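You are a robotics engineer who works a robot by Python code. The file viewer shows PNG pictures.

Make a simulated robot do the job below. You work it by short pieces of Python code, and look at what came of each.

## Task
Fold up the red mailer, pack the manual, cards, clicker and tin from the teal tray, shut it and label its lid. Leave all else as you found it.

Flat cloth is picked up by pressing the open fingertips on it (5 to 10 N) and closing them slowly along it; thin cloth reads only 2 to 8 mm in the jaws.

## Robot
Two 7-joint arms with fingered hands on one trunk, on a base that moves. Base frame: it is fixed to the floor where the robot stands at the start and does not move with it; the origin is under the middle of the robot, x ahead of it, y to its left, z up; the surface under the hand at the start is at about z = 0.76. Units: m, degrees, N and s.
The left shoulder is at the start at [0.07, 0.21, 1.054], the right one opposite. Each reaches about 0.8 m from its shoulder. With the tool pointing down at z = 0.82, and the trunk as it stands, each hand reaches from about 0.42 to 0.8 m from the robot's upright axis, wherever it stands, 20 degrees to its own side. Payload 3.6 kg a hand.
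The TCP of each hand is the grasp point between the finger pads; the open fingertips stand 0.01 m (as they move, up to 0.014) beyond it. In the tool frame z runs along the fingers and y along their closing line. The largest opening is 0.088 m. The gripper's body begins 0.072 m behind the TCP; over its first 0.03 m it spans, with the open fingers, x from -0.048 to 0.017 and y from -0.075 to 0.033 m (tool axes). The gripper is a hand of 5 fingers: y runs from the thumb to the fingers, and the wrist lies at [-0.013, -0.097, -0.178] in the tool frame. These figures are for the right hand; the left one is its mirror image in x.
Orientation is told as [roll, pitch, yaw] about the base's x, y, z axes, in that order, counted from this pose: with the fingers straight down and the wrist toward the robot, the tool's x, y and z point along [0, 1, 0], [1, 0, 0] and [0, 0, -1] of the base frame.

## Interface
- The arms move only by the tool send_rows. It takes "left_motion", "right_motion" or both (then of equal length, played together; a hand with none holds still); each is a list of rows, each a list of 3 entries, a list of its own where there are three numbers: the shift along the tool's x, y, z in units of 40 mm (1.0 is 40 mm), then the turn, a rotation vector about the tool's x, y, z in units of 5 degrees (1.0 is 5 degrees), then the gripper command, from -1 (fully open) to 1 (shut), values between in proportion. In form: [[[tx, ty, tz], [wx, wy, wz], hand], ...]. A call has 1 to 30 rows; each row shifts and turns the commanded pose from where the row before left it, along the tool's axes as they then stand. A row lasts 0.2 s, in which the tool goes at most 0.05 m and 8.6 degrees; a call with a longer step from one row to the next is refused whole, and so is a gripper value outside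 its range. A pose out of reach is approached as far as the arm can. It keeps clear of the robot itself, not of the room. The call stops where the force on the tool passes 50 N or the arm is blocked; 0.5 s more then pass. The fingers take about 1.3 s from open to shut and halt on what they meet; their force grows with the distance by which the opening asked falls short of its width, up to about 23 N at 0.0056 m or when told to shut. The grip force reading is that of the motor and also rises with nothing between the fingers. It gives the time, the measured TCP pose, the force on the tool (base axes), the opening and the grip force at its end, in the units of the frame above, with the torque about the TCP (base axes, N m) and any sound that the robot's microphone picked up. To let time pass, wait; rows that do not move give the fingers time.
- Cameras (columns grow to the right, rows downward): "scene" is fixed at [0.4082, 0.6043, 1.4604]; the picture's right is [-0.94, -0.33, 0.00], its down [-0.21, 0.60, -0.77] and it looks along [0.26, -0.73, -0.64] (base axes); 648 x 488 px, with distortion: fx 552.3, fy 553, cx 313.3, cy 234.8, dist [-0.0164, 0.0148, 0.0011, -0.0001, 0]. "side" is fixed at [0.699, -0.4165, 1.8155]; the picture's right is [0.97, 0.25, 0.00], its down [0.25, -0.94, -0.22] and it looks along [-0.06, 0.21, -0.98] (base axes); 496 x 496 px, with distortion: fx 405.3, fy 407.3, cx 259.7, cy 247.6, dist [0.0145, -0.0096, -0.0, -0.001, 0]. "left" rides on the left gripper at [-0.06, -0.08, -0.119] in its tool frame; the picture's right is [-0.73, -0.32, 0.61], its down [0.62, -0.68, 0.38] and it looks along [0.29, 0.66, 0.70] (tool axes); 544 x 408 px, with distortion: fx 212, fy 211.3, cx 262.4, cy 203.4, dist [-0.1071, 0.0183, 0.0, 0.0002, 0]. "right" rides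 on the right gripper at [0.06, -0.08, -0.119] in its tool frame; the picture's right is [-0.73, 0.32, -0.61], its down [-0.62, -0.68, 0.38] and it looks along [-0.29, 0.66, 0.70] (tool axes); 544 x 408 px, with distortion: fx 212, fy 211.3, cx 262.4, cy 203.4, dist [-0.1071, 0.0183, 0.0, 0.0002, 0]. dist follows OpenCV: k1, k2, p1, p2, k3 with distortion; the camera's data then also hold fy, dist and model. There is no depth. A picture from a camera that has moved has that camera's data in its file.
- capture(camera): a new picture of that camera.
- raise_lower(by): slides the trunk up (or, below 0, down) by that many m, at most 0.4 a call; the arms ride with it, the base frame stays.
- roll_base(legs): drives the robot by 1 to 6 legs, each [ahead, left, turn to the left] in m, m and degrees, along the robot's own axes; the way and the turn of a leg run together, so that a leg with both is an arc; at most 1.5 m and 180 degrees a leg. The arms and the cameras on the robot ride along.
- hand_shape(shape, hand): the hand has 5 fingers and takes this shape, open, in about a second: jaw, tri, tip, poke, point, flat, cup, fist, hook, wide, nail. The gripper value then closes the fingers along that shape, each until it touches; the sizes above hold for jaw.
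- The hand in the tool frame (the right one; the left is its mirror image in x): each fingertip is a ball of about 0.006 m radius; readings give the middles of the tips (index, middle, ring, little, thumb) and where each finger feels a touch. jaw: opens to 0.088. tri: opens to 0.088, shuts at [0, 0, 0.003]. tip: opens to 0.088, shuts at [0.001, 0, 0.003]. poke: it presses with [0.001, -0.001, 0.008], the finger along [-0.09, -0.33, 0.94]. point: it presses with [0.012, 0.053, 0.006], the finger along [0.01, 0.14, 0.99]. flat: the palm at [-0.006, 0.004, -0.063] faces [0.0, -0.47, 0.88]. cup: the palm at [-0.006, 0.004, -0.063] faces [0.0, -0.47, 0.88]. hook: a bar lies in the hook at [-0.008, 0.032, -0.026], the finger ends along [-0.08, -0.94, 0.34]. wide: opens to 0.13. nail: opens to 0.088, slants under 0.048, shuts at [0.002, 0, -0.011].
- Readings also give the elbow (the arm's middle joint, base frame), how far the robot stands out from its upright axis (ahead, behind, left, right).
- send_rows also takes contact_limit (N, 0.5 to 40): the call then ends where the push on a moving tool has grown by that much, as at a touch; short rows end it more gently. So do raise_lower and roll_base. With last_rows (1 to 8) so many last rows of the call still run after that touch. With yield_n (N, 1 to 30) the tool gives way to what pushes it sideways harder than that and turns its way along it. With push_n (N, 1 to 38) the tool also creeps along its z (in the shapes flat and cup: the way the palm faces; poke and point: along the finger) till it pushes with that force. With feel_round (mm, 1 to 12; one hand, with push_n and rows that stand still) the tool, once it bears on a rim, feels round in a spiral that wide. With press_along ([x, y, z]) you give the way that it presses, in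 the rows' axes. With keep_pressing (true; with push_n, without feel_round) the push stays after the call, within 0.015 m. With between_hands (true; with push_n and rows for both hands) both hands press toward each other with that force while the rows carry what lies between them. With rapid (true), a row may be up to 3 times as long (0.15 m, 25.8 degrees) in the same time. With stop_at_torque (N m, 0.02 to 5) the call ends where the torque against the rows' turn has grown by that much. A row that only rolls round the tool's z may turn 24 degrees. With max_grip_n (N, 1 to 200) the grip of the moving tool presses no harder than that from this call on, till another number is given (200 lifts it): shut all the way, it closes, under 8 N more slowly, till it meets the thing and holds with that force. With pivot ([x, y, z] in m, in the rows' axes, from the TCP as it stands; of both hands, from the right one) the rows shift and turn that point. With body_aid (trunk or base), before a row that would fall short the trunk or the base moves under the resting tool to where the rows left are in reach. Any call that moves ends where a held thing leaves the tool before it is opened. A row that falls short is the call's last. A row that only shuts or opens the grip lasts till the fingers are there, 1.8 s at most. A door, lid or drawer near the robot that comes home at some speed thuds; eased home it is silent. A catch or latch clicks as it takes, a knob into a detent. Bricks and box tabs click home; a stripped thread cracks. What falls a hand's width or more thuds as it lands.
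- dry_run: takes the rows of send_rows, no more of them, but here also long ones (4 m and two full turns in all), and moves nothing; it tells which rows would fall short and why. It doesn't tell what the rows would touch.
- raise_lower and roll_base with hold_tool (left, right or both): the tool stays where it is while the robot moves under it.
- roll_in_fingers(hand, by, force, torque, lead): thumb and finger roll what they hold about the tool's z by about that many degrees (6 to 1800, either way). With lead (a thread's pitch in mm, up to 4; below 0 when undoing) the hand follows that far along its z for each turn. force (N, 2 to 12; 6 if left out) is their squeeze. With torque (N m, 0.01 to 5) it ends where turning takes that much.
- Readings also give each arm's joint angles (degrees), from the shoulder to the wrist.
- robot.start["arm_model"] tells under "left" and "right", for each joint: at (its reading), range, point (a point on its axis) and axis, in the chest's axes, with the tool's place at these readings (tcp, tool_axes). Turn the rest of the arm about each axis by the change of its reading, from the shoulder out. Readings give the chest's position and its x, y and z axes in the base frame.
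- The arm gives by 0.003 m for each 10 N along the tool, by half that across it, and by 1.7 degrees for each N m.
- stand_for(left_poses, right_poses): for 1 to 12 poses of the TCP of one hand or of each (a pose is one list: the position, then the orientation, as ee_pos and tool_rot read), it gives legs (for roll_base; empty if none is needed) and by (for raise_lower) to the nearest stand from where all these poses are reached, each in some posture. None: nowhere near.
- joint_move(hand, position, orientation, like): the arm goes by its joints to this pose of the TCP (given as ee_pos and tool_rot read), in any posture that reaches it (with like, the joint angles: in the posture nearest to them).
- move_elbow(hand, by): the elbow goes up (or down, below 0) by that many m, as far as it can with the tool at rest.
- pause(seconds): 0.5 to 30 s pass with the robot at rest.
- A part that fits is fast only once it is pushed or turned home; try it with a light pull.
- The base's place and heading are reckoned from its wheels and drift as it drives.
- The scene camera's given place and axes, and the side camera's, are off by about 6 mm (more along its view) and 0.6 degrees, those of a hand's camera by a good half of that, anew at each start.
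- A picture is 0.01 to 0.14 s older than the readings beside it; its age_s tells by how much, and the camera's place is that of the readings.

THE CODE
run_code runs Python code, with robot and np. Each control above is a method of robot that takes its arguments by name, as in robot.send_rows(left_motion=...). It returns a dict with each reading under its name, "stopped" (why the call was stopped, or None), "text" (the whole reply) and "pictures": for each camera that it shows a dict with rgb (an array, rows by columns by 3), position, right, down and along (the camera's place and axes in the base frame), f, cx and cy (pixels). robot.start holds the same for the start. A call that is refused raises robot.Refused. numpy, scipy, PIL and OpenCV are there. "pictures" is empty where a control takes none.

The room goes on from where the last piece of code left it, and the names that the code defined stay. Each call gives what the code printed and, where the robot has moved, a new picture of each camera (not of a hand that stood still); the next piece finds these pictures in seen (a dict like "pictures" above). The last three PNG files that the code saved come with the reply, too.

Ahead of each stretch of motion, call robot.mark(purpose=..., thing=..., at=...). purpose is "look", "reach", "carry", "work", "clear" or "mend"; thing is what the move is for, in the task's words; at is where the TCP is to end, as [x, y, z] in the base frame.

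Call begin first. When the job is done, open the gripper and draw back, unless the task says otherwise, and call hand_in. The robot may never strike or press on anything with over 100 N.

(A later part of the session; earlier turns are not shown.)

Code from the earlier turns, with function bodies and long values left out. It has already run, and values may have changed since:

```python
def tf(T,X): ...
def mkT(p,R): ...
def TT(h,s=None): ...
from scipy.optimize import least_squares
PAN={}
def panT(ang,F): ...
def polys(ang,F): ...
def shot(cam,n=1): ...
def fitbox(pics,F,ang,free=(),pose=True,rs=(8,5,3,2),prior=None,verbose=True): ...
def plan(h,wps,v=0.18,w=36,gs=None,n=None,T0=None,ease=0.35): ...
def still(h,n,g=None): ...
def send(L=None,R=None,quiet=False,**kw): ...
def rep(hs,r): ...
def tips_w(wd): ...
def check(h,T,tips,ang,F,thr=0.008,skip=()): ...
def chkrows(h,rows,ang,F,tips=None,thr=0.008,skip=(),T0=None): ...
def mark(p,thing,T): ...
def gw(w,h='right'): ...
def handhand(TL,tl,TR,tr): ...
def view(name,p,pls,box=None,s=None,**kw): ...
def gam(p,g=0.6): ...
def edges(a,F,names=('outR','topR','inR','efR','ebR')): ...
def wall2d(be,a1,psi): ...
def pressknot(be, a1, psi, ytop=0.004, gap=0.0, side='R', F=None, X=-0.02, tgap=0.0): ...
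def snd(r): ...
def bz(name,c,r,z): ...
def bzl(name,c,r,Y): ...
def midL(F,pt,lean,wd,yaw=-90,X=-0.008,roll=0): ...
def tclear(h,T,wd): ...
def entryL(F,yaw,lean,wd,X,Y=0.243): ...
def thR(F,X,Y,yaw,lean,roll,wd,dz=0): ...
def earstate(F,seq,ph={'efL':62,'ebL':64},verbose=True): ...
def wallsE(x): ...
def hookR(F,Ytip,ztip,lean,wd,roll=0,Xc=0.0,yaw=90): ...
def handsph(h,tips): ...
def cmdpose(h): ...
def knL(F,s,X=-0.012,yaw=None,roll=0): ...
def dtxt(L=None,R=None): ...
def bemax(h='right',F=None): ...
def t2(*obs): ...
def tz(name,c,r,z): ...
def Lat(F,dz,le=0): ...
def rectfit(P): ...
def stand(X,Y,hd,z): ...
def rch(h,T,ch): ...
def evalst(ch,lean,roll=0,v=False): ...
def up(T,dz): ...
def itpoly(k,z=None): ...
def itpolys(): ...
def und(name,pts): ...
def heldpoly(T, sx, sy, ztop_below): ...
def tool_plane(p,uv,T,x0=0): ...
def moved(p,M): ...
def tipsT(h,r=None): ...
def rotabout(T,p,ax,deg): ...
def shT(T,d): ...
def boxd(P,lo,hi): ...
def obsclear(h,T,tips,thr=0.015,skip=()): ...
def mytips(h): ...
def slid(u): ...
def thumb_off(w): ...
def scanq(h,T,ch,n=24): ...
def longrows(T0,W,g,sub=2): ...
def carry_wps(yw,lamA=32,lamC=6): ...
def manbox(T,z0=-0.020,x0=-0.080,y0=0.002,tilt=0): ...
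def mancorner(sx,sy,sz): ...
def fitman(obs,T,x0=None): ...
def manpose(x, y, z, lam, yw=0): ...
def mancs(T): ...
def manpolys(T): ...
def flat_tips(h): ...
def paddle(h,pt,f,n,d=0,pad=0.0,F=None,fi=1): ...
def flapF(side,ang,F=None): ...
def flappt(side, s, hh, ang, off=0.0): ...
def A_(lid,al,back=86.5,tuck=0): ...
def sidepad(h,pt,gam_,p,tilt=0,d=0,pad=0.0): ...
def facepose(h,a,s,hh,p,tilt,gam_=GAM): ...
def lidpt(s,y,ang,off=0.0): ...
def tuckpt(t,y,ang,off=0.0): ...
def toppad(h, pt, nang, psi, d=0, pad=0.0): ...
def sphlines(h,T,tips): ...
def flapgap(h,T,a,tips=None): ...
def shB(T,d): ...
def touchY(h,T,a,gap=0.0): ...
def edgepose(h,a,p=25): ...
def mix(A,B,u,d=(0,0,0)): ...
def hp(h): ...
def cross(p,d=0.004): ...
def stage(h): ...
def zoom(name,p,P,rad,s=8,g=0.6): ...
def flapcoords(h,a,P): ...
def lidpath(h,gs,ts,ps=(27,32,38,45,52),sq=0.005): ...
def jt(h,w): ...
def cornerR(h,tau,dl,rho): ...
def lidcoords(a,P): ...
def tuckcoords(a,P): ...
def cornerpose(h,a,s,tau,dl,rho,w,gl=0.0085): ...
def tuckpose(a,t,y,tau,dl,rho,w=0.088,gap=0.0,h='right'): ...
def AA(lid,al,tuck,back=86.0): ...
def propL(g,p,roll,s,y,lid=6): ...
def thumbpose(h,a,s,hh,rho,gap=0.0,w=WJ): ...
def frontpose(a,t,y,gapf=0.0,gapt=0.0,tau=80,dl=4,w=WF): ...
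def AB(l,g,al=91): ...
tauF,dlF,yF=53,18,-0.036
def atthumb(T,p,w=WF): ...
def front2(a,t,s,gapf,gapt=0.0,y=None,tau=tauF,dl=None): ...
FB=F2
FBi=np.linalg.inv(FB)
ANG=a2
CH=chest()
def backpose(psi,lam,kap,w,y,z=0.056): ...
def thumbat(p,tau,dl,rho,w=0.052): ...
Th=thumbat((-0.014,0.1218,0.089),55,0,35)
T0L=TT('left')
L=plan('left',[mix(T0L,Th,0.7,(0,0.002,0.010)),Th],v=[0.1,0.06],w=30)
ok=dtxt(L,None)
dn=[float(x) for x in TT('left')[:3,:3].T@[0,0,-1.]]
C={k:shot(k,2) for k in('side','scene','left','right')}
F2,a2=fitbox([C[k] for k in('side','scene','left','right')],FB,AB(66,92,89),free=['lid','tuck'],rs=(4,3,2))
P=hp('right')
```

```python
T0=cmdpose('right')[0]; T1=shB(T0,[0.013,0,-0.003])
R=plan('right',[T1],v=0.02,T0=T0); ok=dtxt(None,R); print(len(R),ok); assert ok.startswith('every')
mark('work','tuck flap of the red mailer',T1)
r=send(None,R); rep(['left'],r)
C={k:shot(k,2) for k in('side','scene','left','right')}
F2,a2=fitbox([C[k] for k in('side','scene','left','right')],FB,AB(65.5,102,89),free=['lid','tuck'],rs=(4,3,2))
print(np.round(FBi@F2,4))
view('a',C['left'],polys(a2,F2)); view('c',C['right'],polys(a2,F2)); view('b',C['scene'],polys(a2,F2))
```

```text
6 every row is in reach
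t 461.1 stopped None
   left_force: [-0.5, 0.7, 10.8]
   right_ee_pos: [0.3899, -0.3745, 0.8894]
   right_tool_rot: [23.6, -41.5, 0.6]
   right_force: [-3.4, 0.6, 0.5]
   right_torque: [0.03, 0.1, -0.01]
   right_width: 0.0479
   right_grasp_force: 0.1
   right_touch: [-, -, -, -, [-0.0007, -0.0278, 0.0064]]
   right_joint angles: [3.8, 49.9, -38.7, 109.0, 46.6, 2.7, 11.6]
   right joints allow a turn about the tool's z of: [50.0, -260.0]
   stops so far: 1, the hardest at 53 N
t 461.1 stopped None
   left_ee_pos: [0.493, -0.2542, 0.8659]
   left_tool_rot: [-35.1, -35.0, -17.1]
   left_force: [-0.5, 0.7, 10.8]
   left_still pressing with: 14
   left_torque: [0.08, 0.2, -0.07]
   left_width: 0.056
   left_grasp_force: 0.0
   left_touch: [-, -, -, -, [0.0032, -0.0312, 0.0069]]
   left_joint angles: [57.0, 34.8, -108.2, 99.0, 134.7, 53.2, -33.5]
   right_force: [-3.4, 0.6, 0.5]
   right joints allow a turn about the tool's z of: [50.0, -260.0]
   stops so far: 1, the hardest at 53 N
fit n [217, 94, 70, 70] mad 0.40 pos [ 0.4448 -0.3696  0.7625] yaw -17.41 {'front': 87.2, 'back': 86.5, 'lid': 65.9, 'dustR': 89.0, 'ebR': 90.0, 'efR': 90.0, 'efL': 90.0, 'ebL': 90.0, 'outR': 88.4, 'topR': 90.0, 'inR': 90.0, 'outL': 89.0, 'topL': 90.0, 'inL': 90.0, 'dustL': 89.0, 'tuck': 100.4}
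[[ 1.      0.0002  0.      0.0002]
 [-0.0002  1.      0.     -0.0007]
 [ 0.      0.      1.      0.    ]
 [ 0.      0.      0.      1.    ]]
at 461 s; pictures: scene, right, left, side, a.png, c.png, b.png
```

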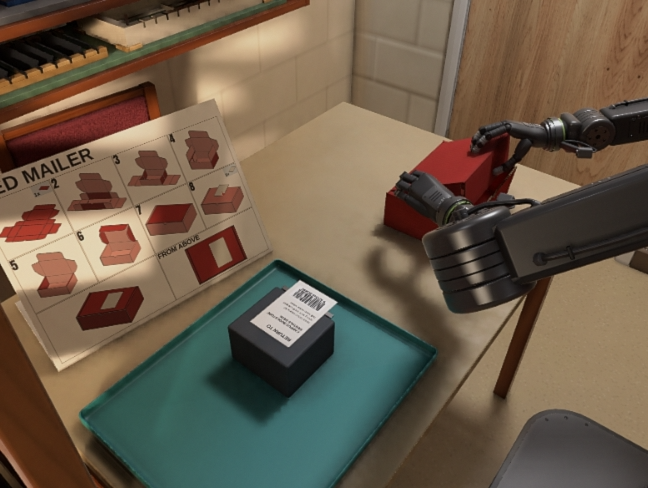

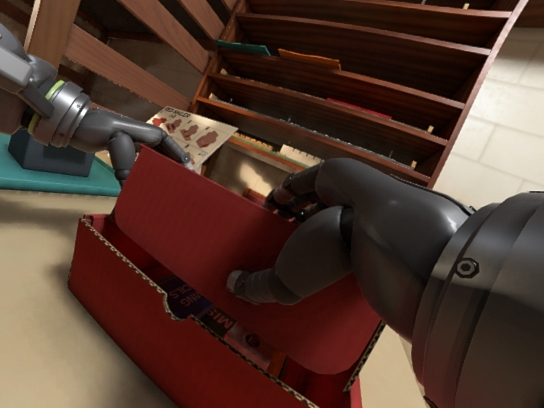

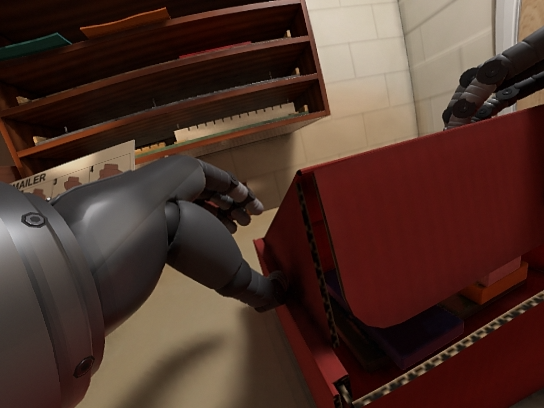

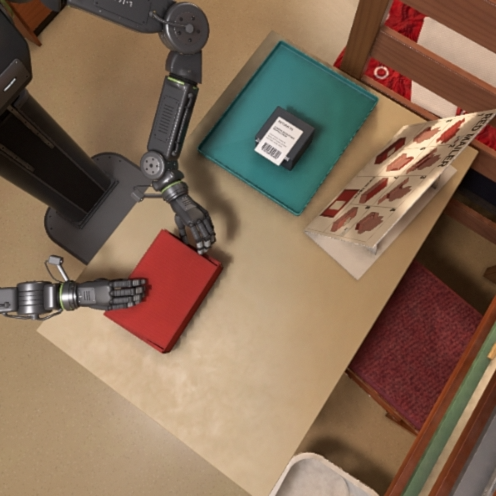

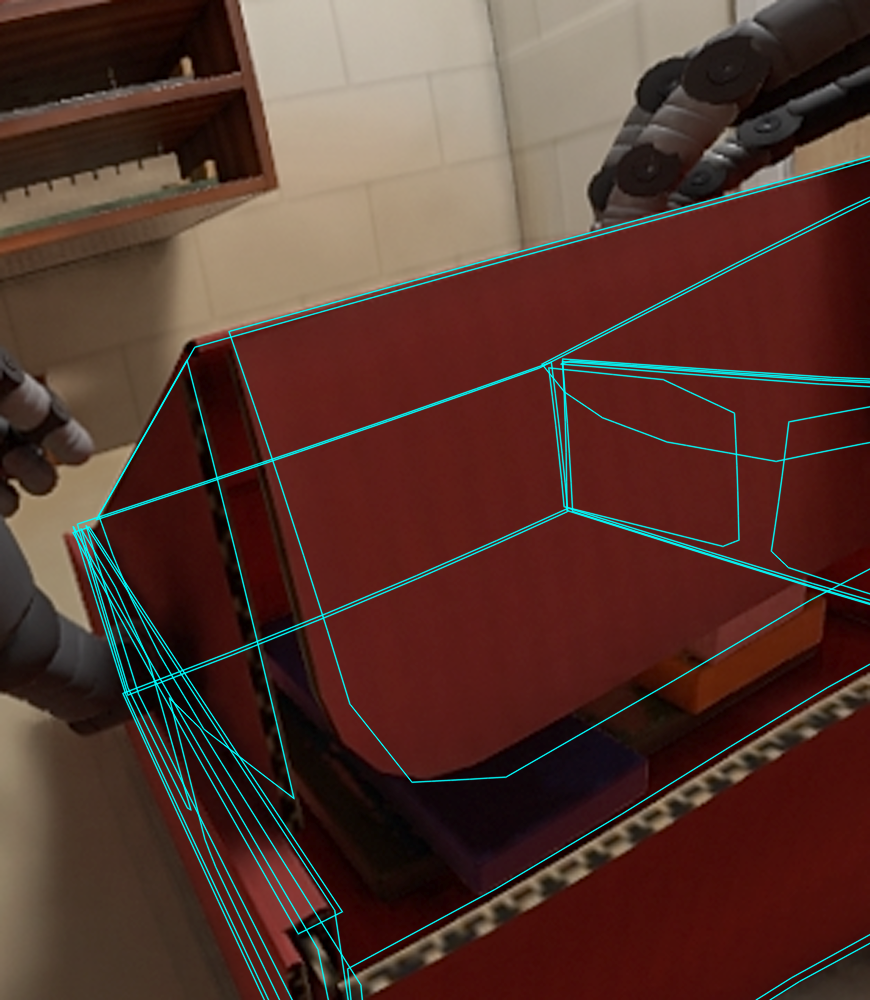

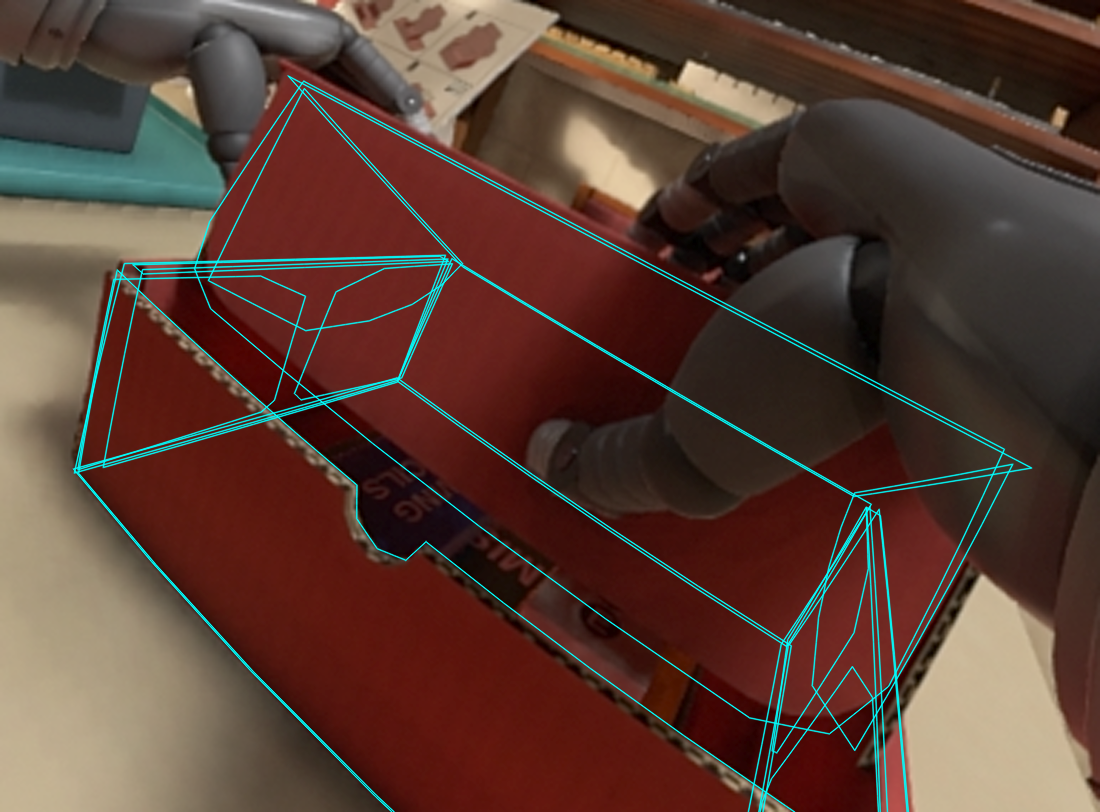

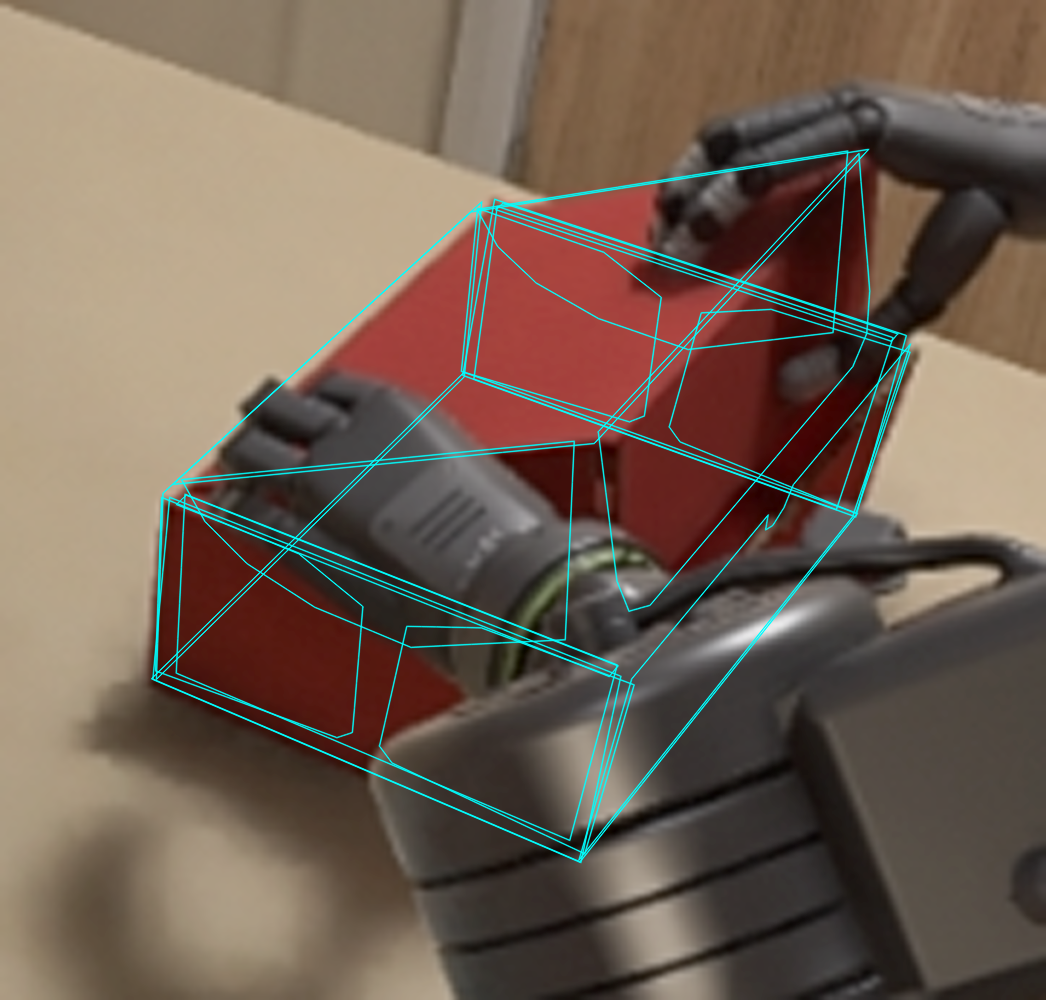

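```python
FB=F2; FBi=np.linalg.inv(FB); ANG=AB(65,105,89)
T0=cmdpose('right')[0]; P=hp('right'); print('thumb',np.round(tuckcoords(ANG,P[4:]),4),'fing',np.round(lidcoords(ANG,P[:4]),4).tolist()); print(np.round(FBi@T0,3))
dlF=13.5; yF=-0.030
def fingpose(a,s,y,rho,w,gapf=-0.003,tau=tauF,dl=None):
    R=cornerR('right',tau,dlF if dl is None else dl,rho); tp=jt('right',w)
    def res(p):
        l=lidcoords(a,tf(mkT(p,R),tp)[:3]); return [l[1,0]-s,l[1,1]-y,l[:,2].min()-0.0085-gapf]
    return mkT(least_squares(res,tf(FB,lidpt(s,y,a))).x,R)
WE=[];WW=[];AS=[]
for l,g,t in((70,103,0.046),(75.5,98,0.036)):
    a=AB(l,g,89); T,rho=frontpose(a,t,yF,-0.003,0,tauF,dlF,0.05); WE.append(T); WW.append(0.05); AS.append(a); print('rho',rho)
for l,g,s,rho,w in((78,95,0.124,22,0.066),(85,91,0.130,17,0.074),(94,88,0.134,17,0.074)):
    a=AB(l,g,89); WE.append(fingpose(a,s,-0.022,rho,w)); WW.append(w); AS.append(a)
for T,w,a in zip(WE,WW,AS):
    P=tf(T,jt('right',w)); print(a['lid'],np.round((FBi@T)[:3,3],3),'thumb',np.round(tf(FBi,P[4]),3),'tip',np.round(tuckpt(0.074,0,a,0.0027)[[0,2]],3),np.round(lidcoords(a,P[:3]),3).tolist(),check('right',T,tips_w(w),a,FB,thr=0.012),handhand(TT('left'),tips_w(0.052),T,tips_w(w))[0],check('left',TT('left'),tips_w(0.052),a,FB,thr=0.006))
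print(dtxt(None,plan('right',WE,gs=[gw(w,'right') for w in WW],T0=T0,n=24)))
```

```text
thumb [[ 0.0499 -0.0243  0.0087]] fing [[0.136, -0.0083, 0.0066], [0.1259, -0.0188, 0.0063], [0.121, -0.0319, 0.0076], [0.1204, -0.0484, 0.0112]]
[[-0.536  0.712  0.454 -0.048]
 [ 0.789  0.232  0.568 -0.022]
 [ 0.3    0.663 -0.686  0.127]
 [ 0.     0.     0.     1.   ]]
rho 37.39313662783755
rho 31.044458357772406
70 [-0.052 -0.024  0.117] thumb [-0.075 -0.03   0.097] tip [-0.075  0.068] [[0.13, -0.011, 0.007], [0.121, -0.022, 0.006], [0.114, -0.034, 0.005]] {'lid': ('ring', -3), 'tuck': ('thumb', 0)} 132 {'dustL': ('thumb', 3), 'outL': ('thumb', -2), 'topL': ('thumb', -2), 'inL': ('thumb', 1)}
75.5 [-0.053 -0.024  0.109] thumb [-0.079 -0.03   0.092] tip [-0.08   0.054] [[0.125, -0.011, 0.011], [0.116, -0.022, 0.007], [0.11, -0.034, 0.005]] {'front': ('thumb', 9), 'lid': ('ring', -3), 'tuck': ('thumb', 0)} 129 {'dustL': ('thumb', 3), 'outL': ('thumb', -2), 'topL': ('thumb', -2), 'inL': ('thumb', 1)}
78 [-0.07  -0.026  0.11 ] thumb [-0.105 -0.034  0.095] tip [-0.082  0.047] [[0.132, -0.012, 0.014], [0.124, -0.022, 0.008], [0.118, -0.035, 0.005]] {'lid': ('ring', -3)} 131 {'dustL': ('thumb', 3), 'outL': ('thumb', -2), 'topL': ('thumb', -2), 'inL': ('thumb', 1)}
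85 [-0.084 -0.027  0.1  ] thumb [-0.124 -0.036  0.086] tip [-0.082  0.028] [[0.137, -0.012, 0.016], [0.13, -0.022, 0.01], [0.125, -0.035, 0.006]] {'lid': ('ring', -3)} 129 {'dustL': ('thumb', 3), 'outL': ('thumb', -2), 'topL': ('thumb', -2), 'inL': ('thumb', 1)}
94 [-0.091 -0.027  0.08 ] thumb [-0.131 -0.036  0.067] tip [-0.076  0.002] [[0.14, -0.012, 0.018], [0.134, -0.022, 0.01], [0.129, -0.035, 0.006]] {'lid': ('ring', -3)} 128 {'lid': ('thumb', 6), 'dustL': ('thumb', 6), 'outL': ('thumb', -2), 'topL': ('thumb', -2), 'inL': ('thumb', 1)}
every row is in reach
at 461 s; pictures: scene, side
```

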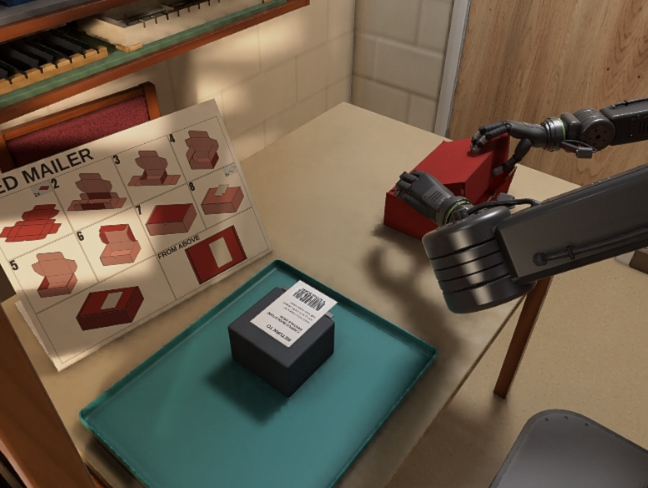

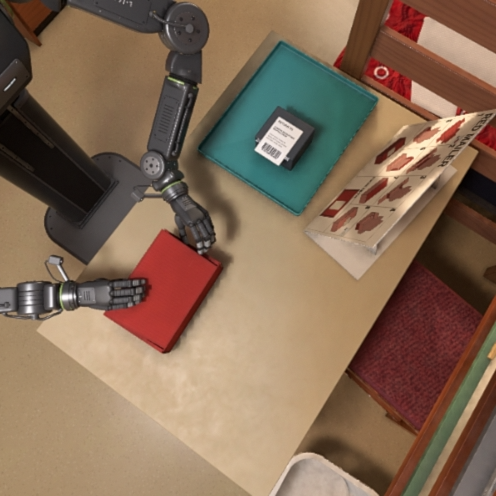

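```python
R=plan('right',WE[:2],v=0.022,w=12,T0=T0); ok=dtxt(None,R); print(len(R),ok); assert ok.startswith('every')
mark('work','lid of the red mailer',WE[1])
r=send(None,R,contact_limit=12); rep(['left'],r); snd(r)
C={k:shot(k,2) for k in('side','scene','left','right')}
a=AB(75,98,89)
view('a',C['left'],polys(a,FB)); view('c',C['right'],polys(a,FB))
```

```text
7 every row is in reach
t 463.3 stopped None
   left_force: [-0.1, 1.0, 13.2]
   right_ee_pos: [0.3855, -0.3752, 0.8736]
   right_tool_rot: [28.9, -30.8, -1.6]
   right_force: [-4.6, 2.5, 4.2]
   right_torque: [-0.08, -0.17, 0.02]
   right_width: 0.0503
   right_grasp_force: 0.1
   right_touch: [-, [-0.0125, 0.0295, 0.0086], [-0.0252, 0.0298, 0.0038], -, [-0.0014, -0.0291, 0.0047]]
   right_joint angles: [9.6, 52.8, -44.1, 108.2, 52.0, -4.4, 17.8]
   right joints allow a turn about the tool's z of: [80.0, 0.0]
   stops so far: 1, the hardest at 53 N
t 463.3 stopped None
   left_ee_pos: [0.4914, -0.2542, 0.8637]
   left_tool_rot: [-35.0, -35.1, -17.0]
   left_force: [-0.1, 1.0, 13.2]
   left_still pressing with: 14
   left_torque: [0.06, 0.25, -0.01]
   left_width: 0.0551
   left_grasp_force: 0.2
   left_touch: [-, -, -, -, [0.0022, -0.0295, 0.0073]]
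   left_joint angles: [56.7, 34.8, -108.2, 98.6, 134.4, 53.0, -33.2]
   right_force: [-4.6, 2.5, 4.2]
   right joints allow a turn about the tool's z of: [80.0, 0.0]
   stops so far: 1, the hardest at 53 N
SOUND: []
at 463 s; pictures: scene, right, side, a.png, c.png
```

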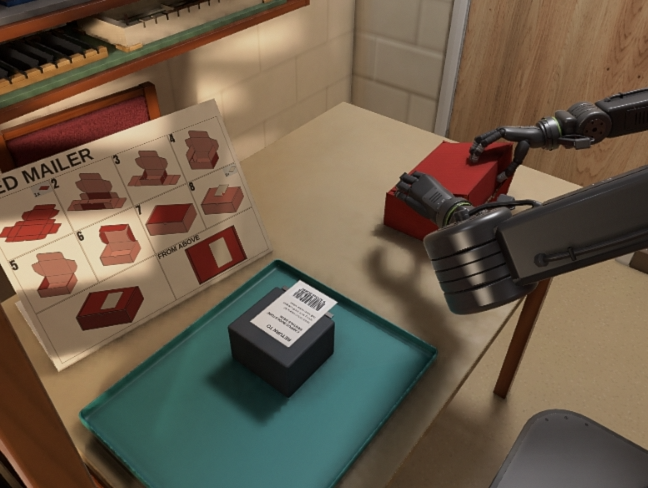

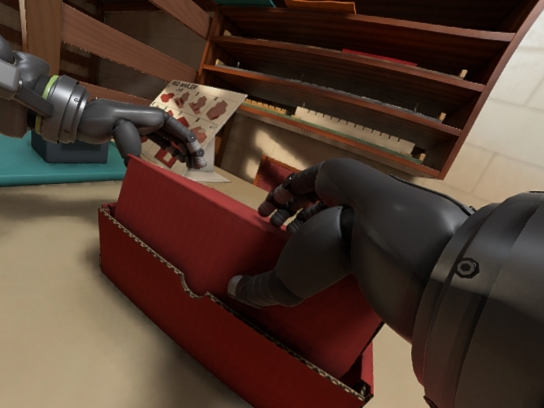

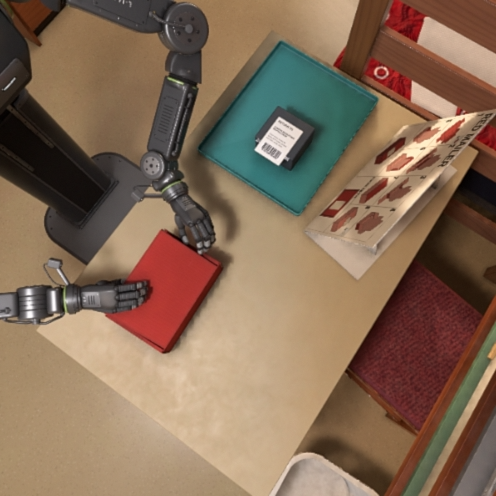

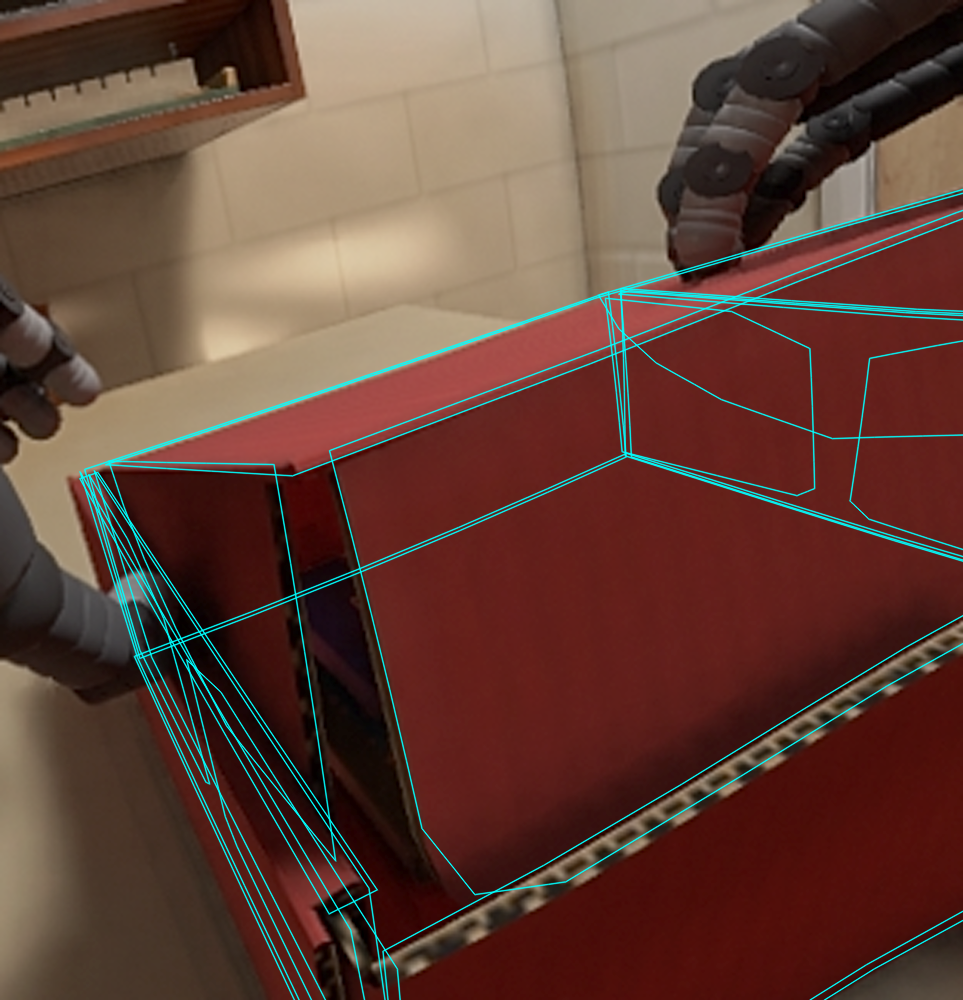

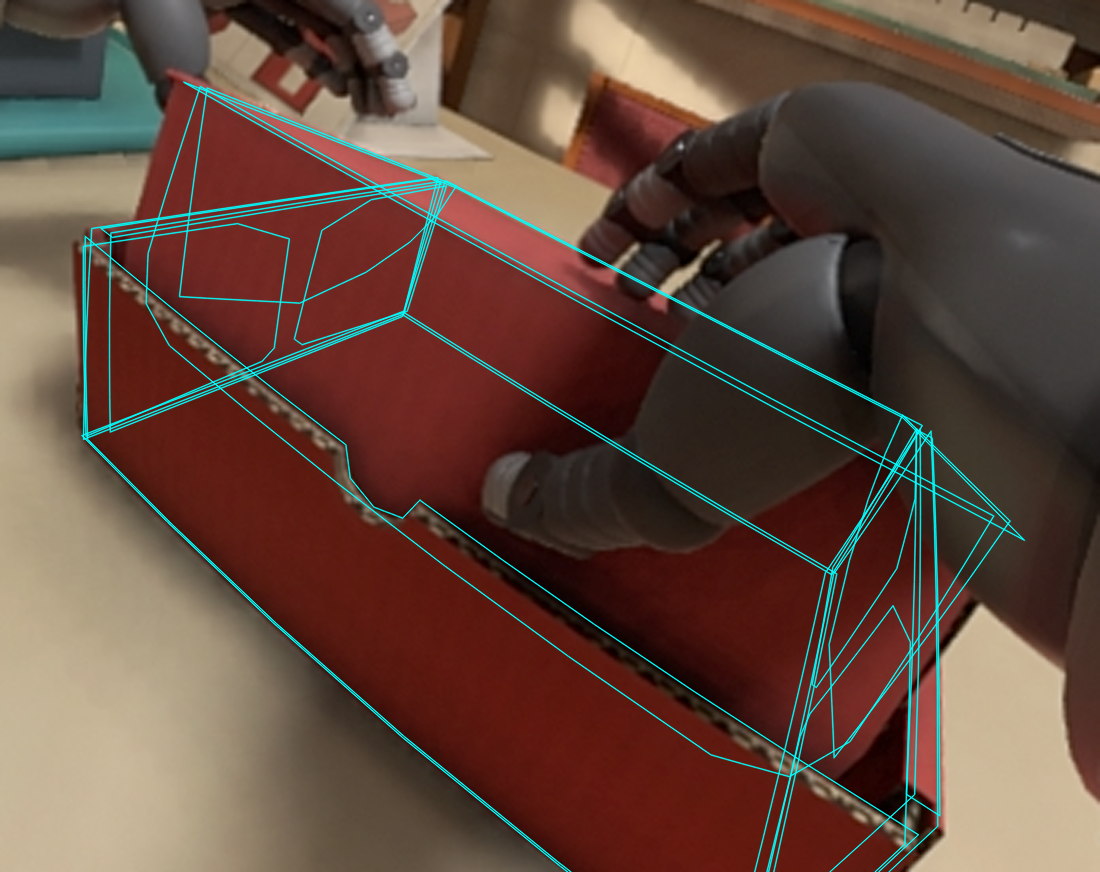

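```python
T0=cmdpose('right')[0]
WP=[];WW=[]
for l,g,s,rho,w in((77.5,95,0.120,24,0.066),(85,91,0.128,27,0.074),(94.5,88,0.133,29,0.074)):
    a=AB(l,g,89); T=fingpose(a,s,-0.022,rho,w); WP.append(T); WW.append(w)
    P=tf(T,jt('right',w)); print(l,'thumb',np.round(tf(FBi,P[4]),3),np.round(lidcoords(a,P[:3]),3).tolist(),check('right',T,tips_w(w),a,FB,thr=0.012))
R=plan('right',WP,v=0.024,w=12,T0=T0,gs=[gw(w,'right') for w in WW])
for i,x in enumerate(R): x[2]=gw(0.060 if i<1 else 0.067 if i<4 else 0.074,'right')
ok=dtxt(None,R); print(len(R),ok); assert ok.startswith('every')
chkrows('right',R,AB(78,95,89),FB,thr=0.004,T0=T0,skip=('lid','tuck'))
mark('work','lid of the red mailer',WP[-1])
r=send(None,R,contact_limit=14); rep(['left'],r); snd(r)
C={k:shot(k,2) for k in('side','scene','left','right')}
a=AB(93.5,88,89); print(np.round(tf(FBi,hp('right')),4))
view('a',C['left'],polys(a,FB)); view('c',C['right'],polys(a,FB)); view('b',C['scene'],polys(a,FB))
```

```text
77.5 thumb [-0.1   -0.034  0.092] [[0.128, -0.012, 0.013], [0.12, -0.022, 0.008], [0.114, -0.035, 0.006]] {'lid': ('ring', -3)}
85 thumb [-0.118 -0.036  0.071] [[0.136, -0.012, 0.014], [0.128, -0.022, 0.009], [0.122, -0.035, 0.005]] {'lid': ('ring', -3)}
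94.5 thumb [-0.124 -0.036  0.048] [[0.14, -0.012, 0.016], [0.133, -0.022, 0.009], [0.127, -0.035, 0.005]] {'lid': ('ring', -3)}
15 every row is in reach
t 466.9 stopped None
   left_force: [-1.3, 2.1, 14.9]
   right_ee_pos: [0.3504, -0.369, 0.8333]
   right_tool_rot: [29.3, -27.7, -1.9]
   right_force: [0.6, -1.2, 2.1]
   right_torque: [-0.06, -0.08, -0.01]
   right_width: 0.0737
   right_grasp_force: 0.0
   right_touch: [-, -, [-0.0253, 0.0444, 0.0059], -, -]
   right_joint angles: [4.5, 53.4, -45.6, 107.0, 50.0, -0.9, 18.1]
   right joints allow a turn about the tool's z of: [80.0, 0.0]
   stops so far: 1, the hardest at 53 N
t 466.9 stopped None
   left_ee_pos: [0.4914, -0.2541, 0.8637]
   left_tool_rot: [-35.1, -34.9, -17.0]
   left_force: [-1.3, 2.1, 14.9]
   left_still pressing with: 14
   left_torque: [0.07, 0.33, 0.0]
   left_width: 0.0545
   left_grasp_force: 0.0
   left_touch: [-, -, -, -, [0.002, -0.0297, 0.0075]]
   left_joint angles: [56.8, 34.8, -108.2, 98.8, 134.6, 52.9, -33.2]
   right_force: [0.6, -1.2, 2.1]
   right joints allow a turn about the tool's z of: [80.0, 0.0]
   stops so far: 1, the hardest at 53 N
SOUND: []
[[-0.0547 -0.0114  0.0913]
 [-0.0494 -0.0226  0.085 ]
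 [-0.0429 -0.0348  0.0802]
 [-0.0414 -0.0539  0.084 ]
 [-0.1272 -0.0364  0.0479]]
at 467 s; pictures: scene, right, side, a.png, c.png, b.png
```

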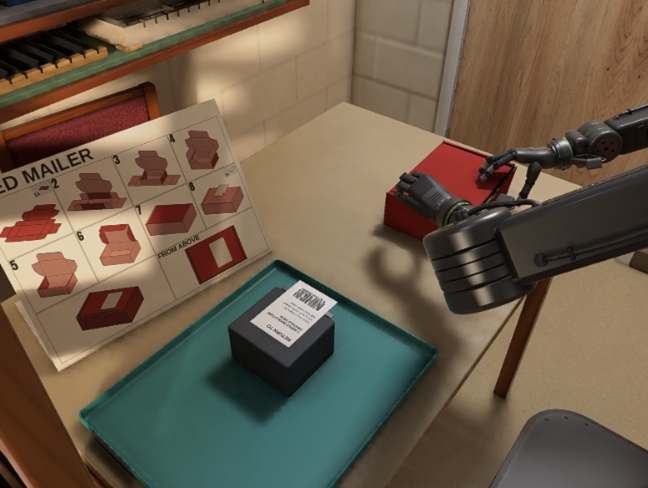

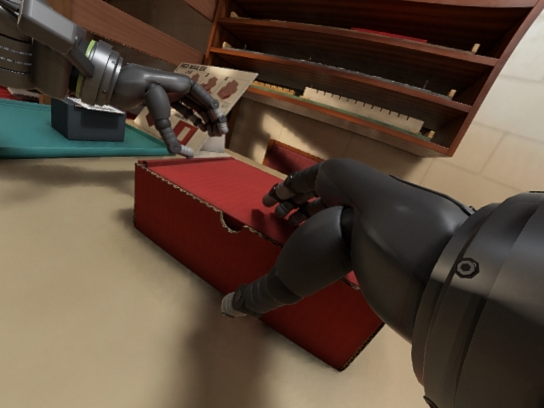

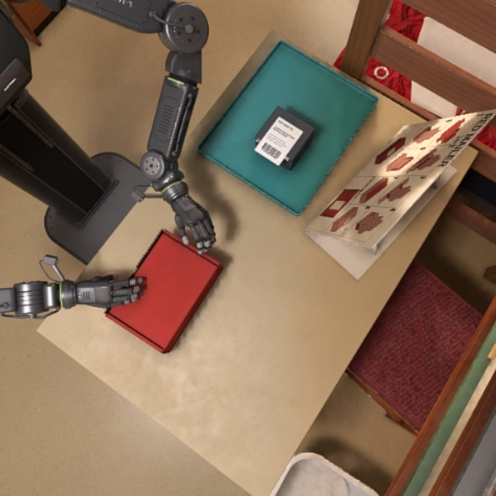

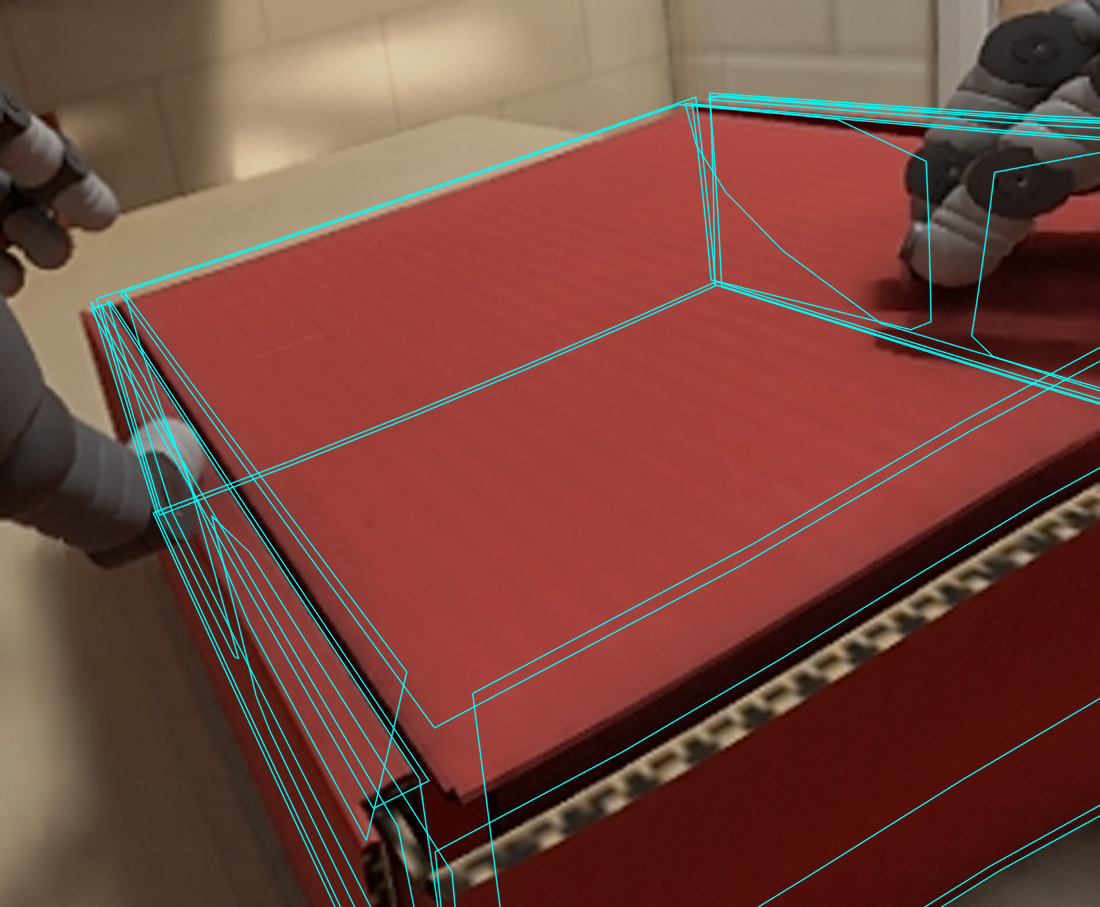

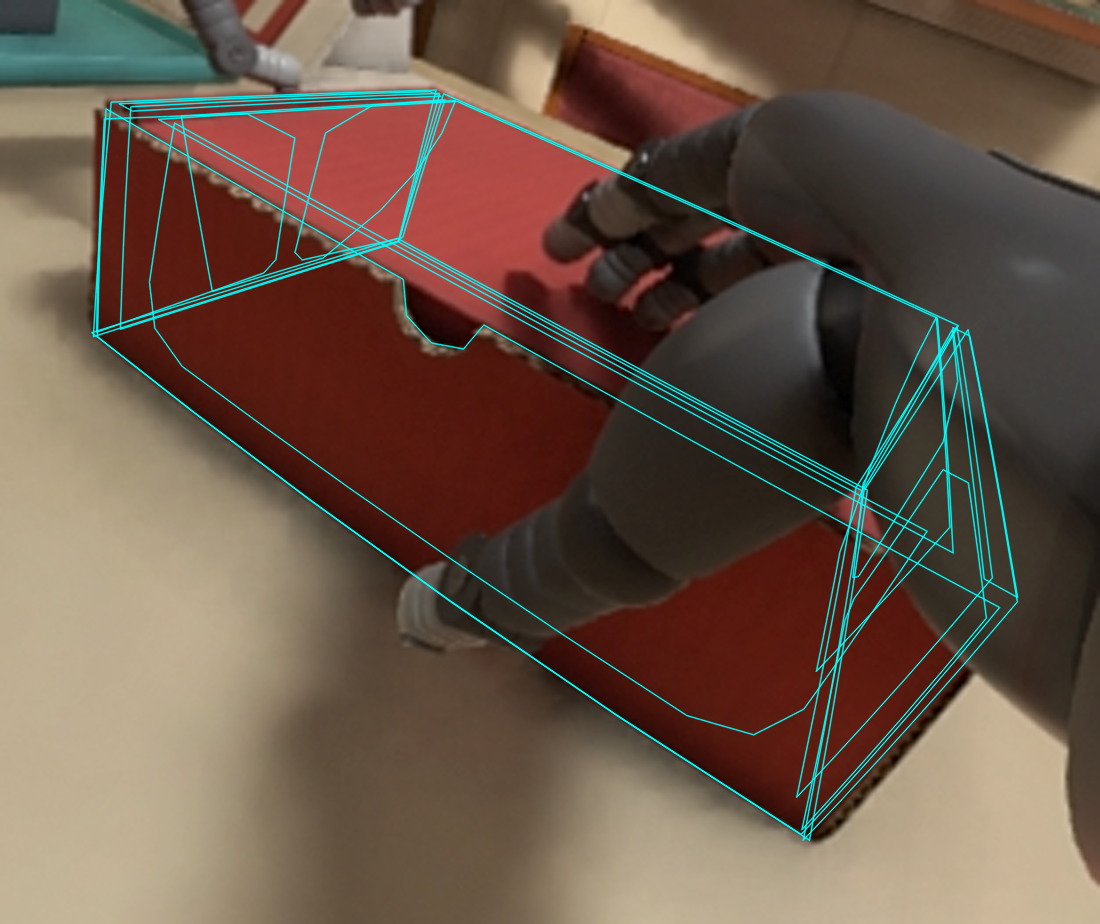

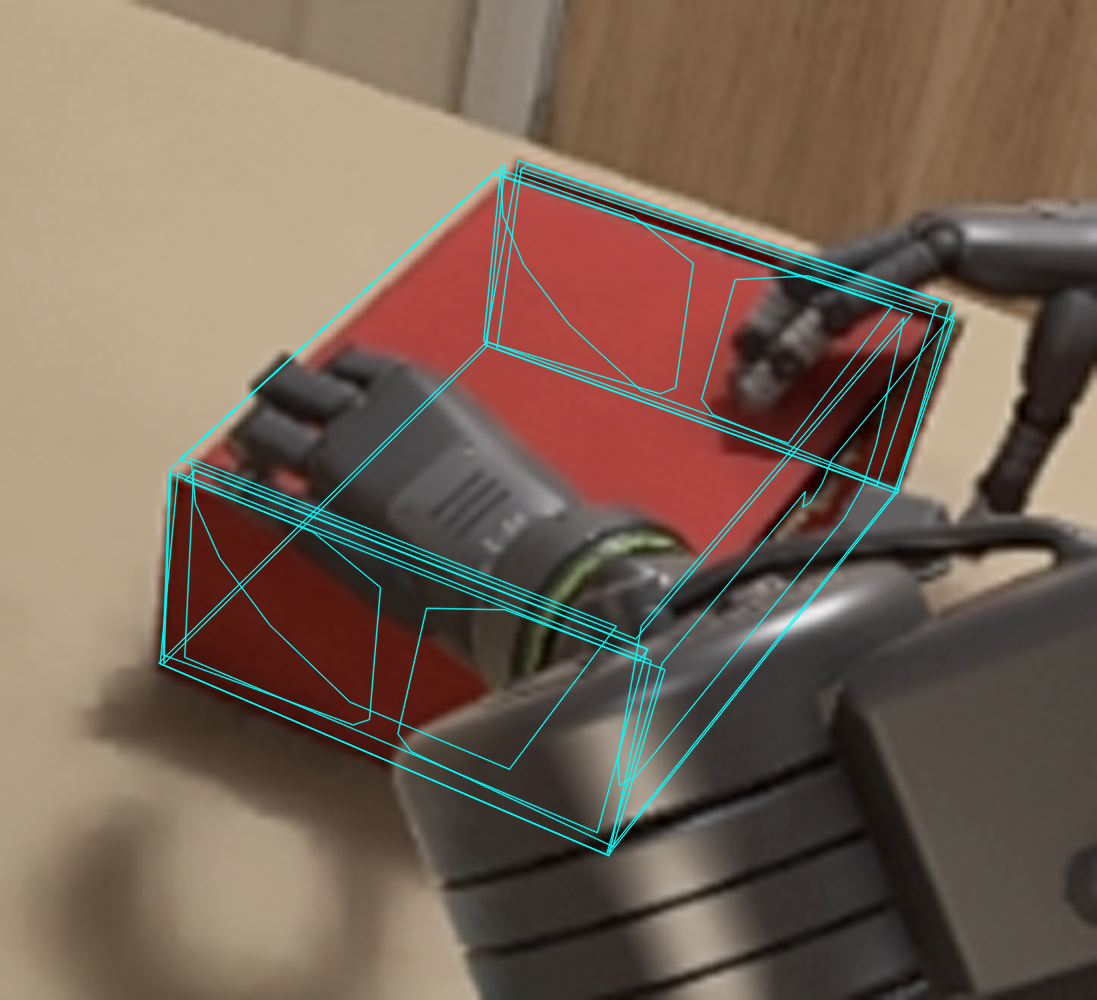

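```python
dn=[float(x) for x in TT('right')[:3,:3].T@[0,0,-1.]]
T0=cmdpose('right')[0]; T1=shB(T0,[0,0,-0.007])
R=plan('right',[T1],v=0.012,T0=T0)
mark('work','lid of the red mailer',T1)
r=send(None,R,contact_limit=7); snd(r); print(np.round(tf(FBi,hp('right')),4))
C={k:shot(k,2) for k in('side','scene','left','right')}
a=AA(91,89,90,88.5)
view('a',C['left'],polys(a,FB)); view('c',C['right'],polys(a,FB))
```

```text
t 468.9 stopped stopped in row 5 (right hand): the force on the tool changed by as much as was asked; the commanded pose now lies on the row's line, as far along as the tool got
   left_force: [-0.1, 0.6, 14.7]
   right_ee_pos: [0.3496, -0.3681, 0.8312]
   right_tool_rot: [29.4, -28.5, -1.8]
   right_force: [-1.0, 1.8, 6.9]
   right_torque: [-0.14, -0.3, 0.05]
   right_width: 0.0737
   right_grasp_force: 0.1
   right_touch: [-, -, [-0.0253, 0.0463, 0.0057], -, -]
   right_joint angles: [4.9, 53.7, -46.8, 106.3, 49.9, 0.9, 17.9]
   right joints allow a turn about the tool's z of: [80.0, 0.0]
   stops so far: 1, the hardest at 53 N
   stopped in row 5 (right hand): the force on the tool changed by as much as was asked; the commanded pose now lies on the row's line, as far along as the tool got
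SOUND: []
[[-0.0561 -0.0108  0.0897]
 [-0.0506 -0.022   0.0835]
 [-0.0439 -0.0349  0.0796]
 [-0.0425 -0.0532  0.0824]
 [-0.1279 -0.0358  0.0453]]
at 469 s; pictures: scene, side, a.png, c.png
```

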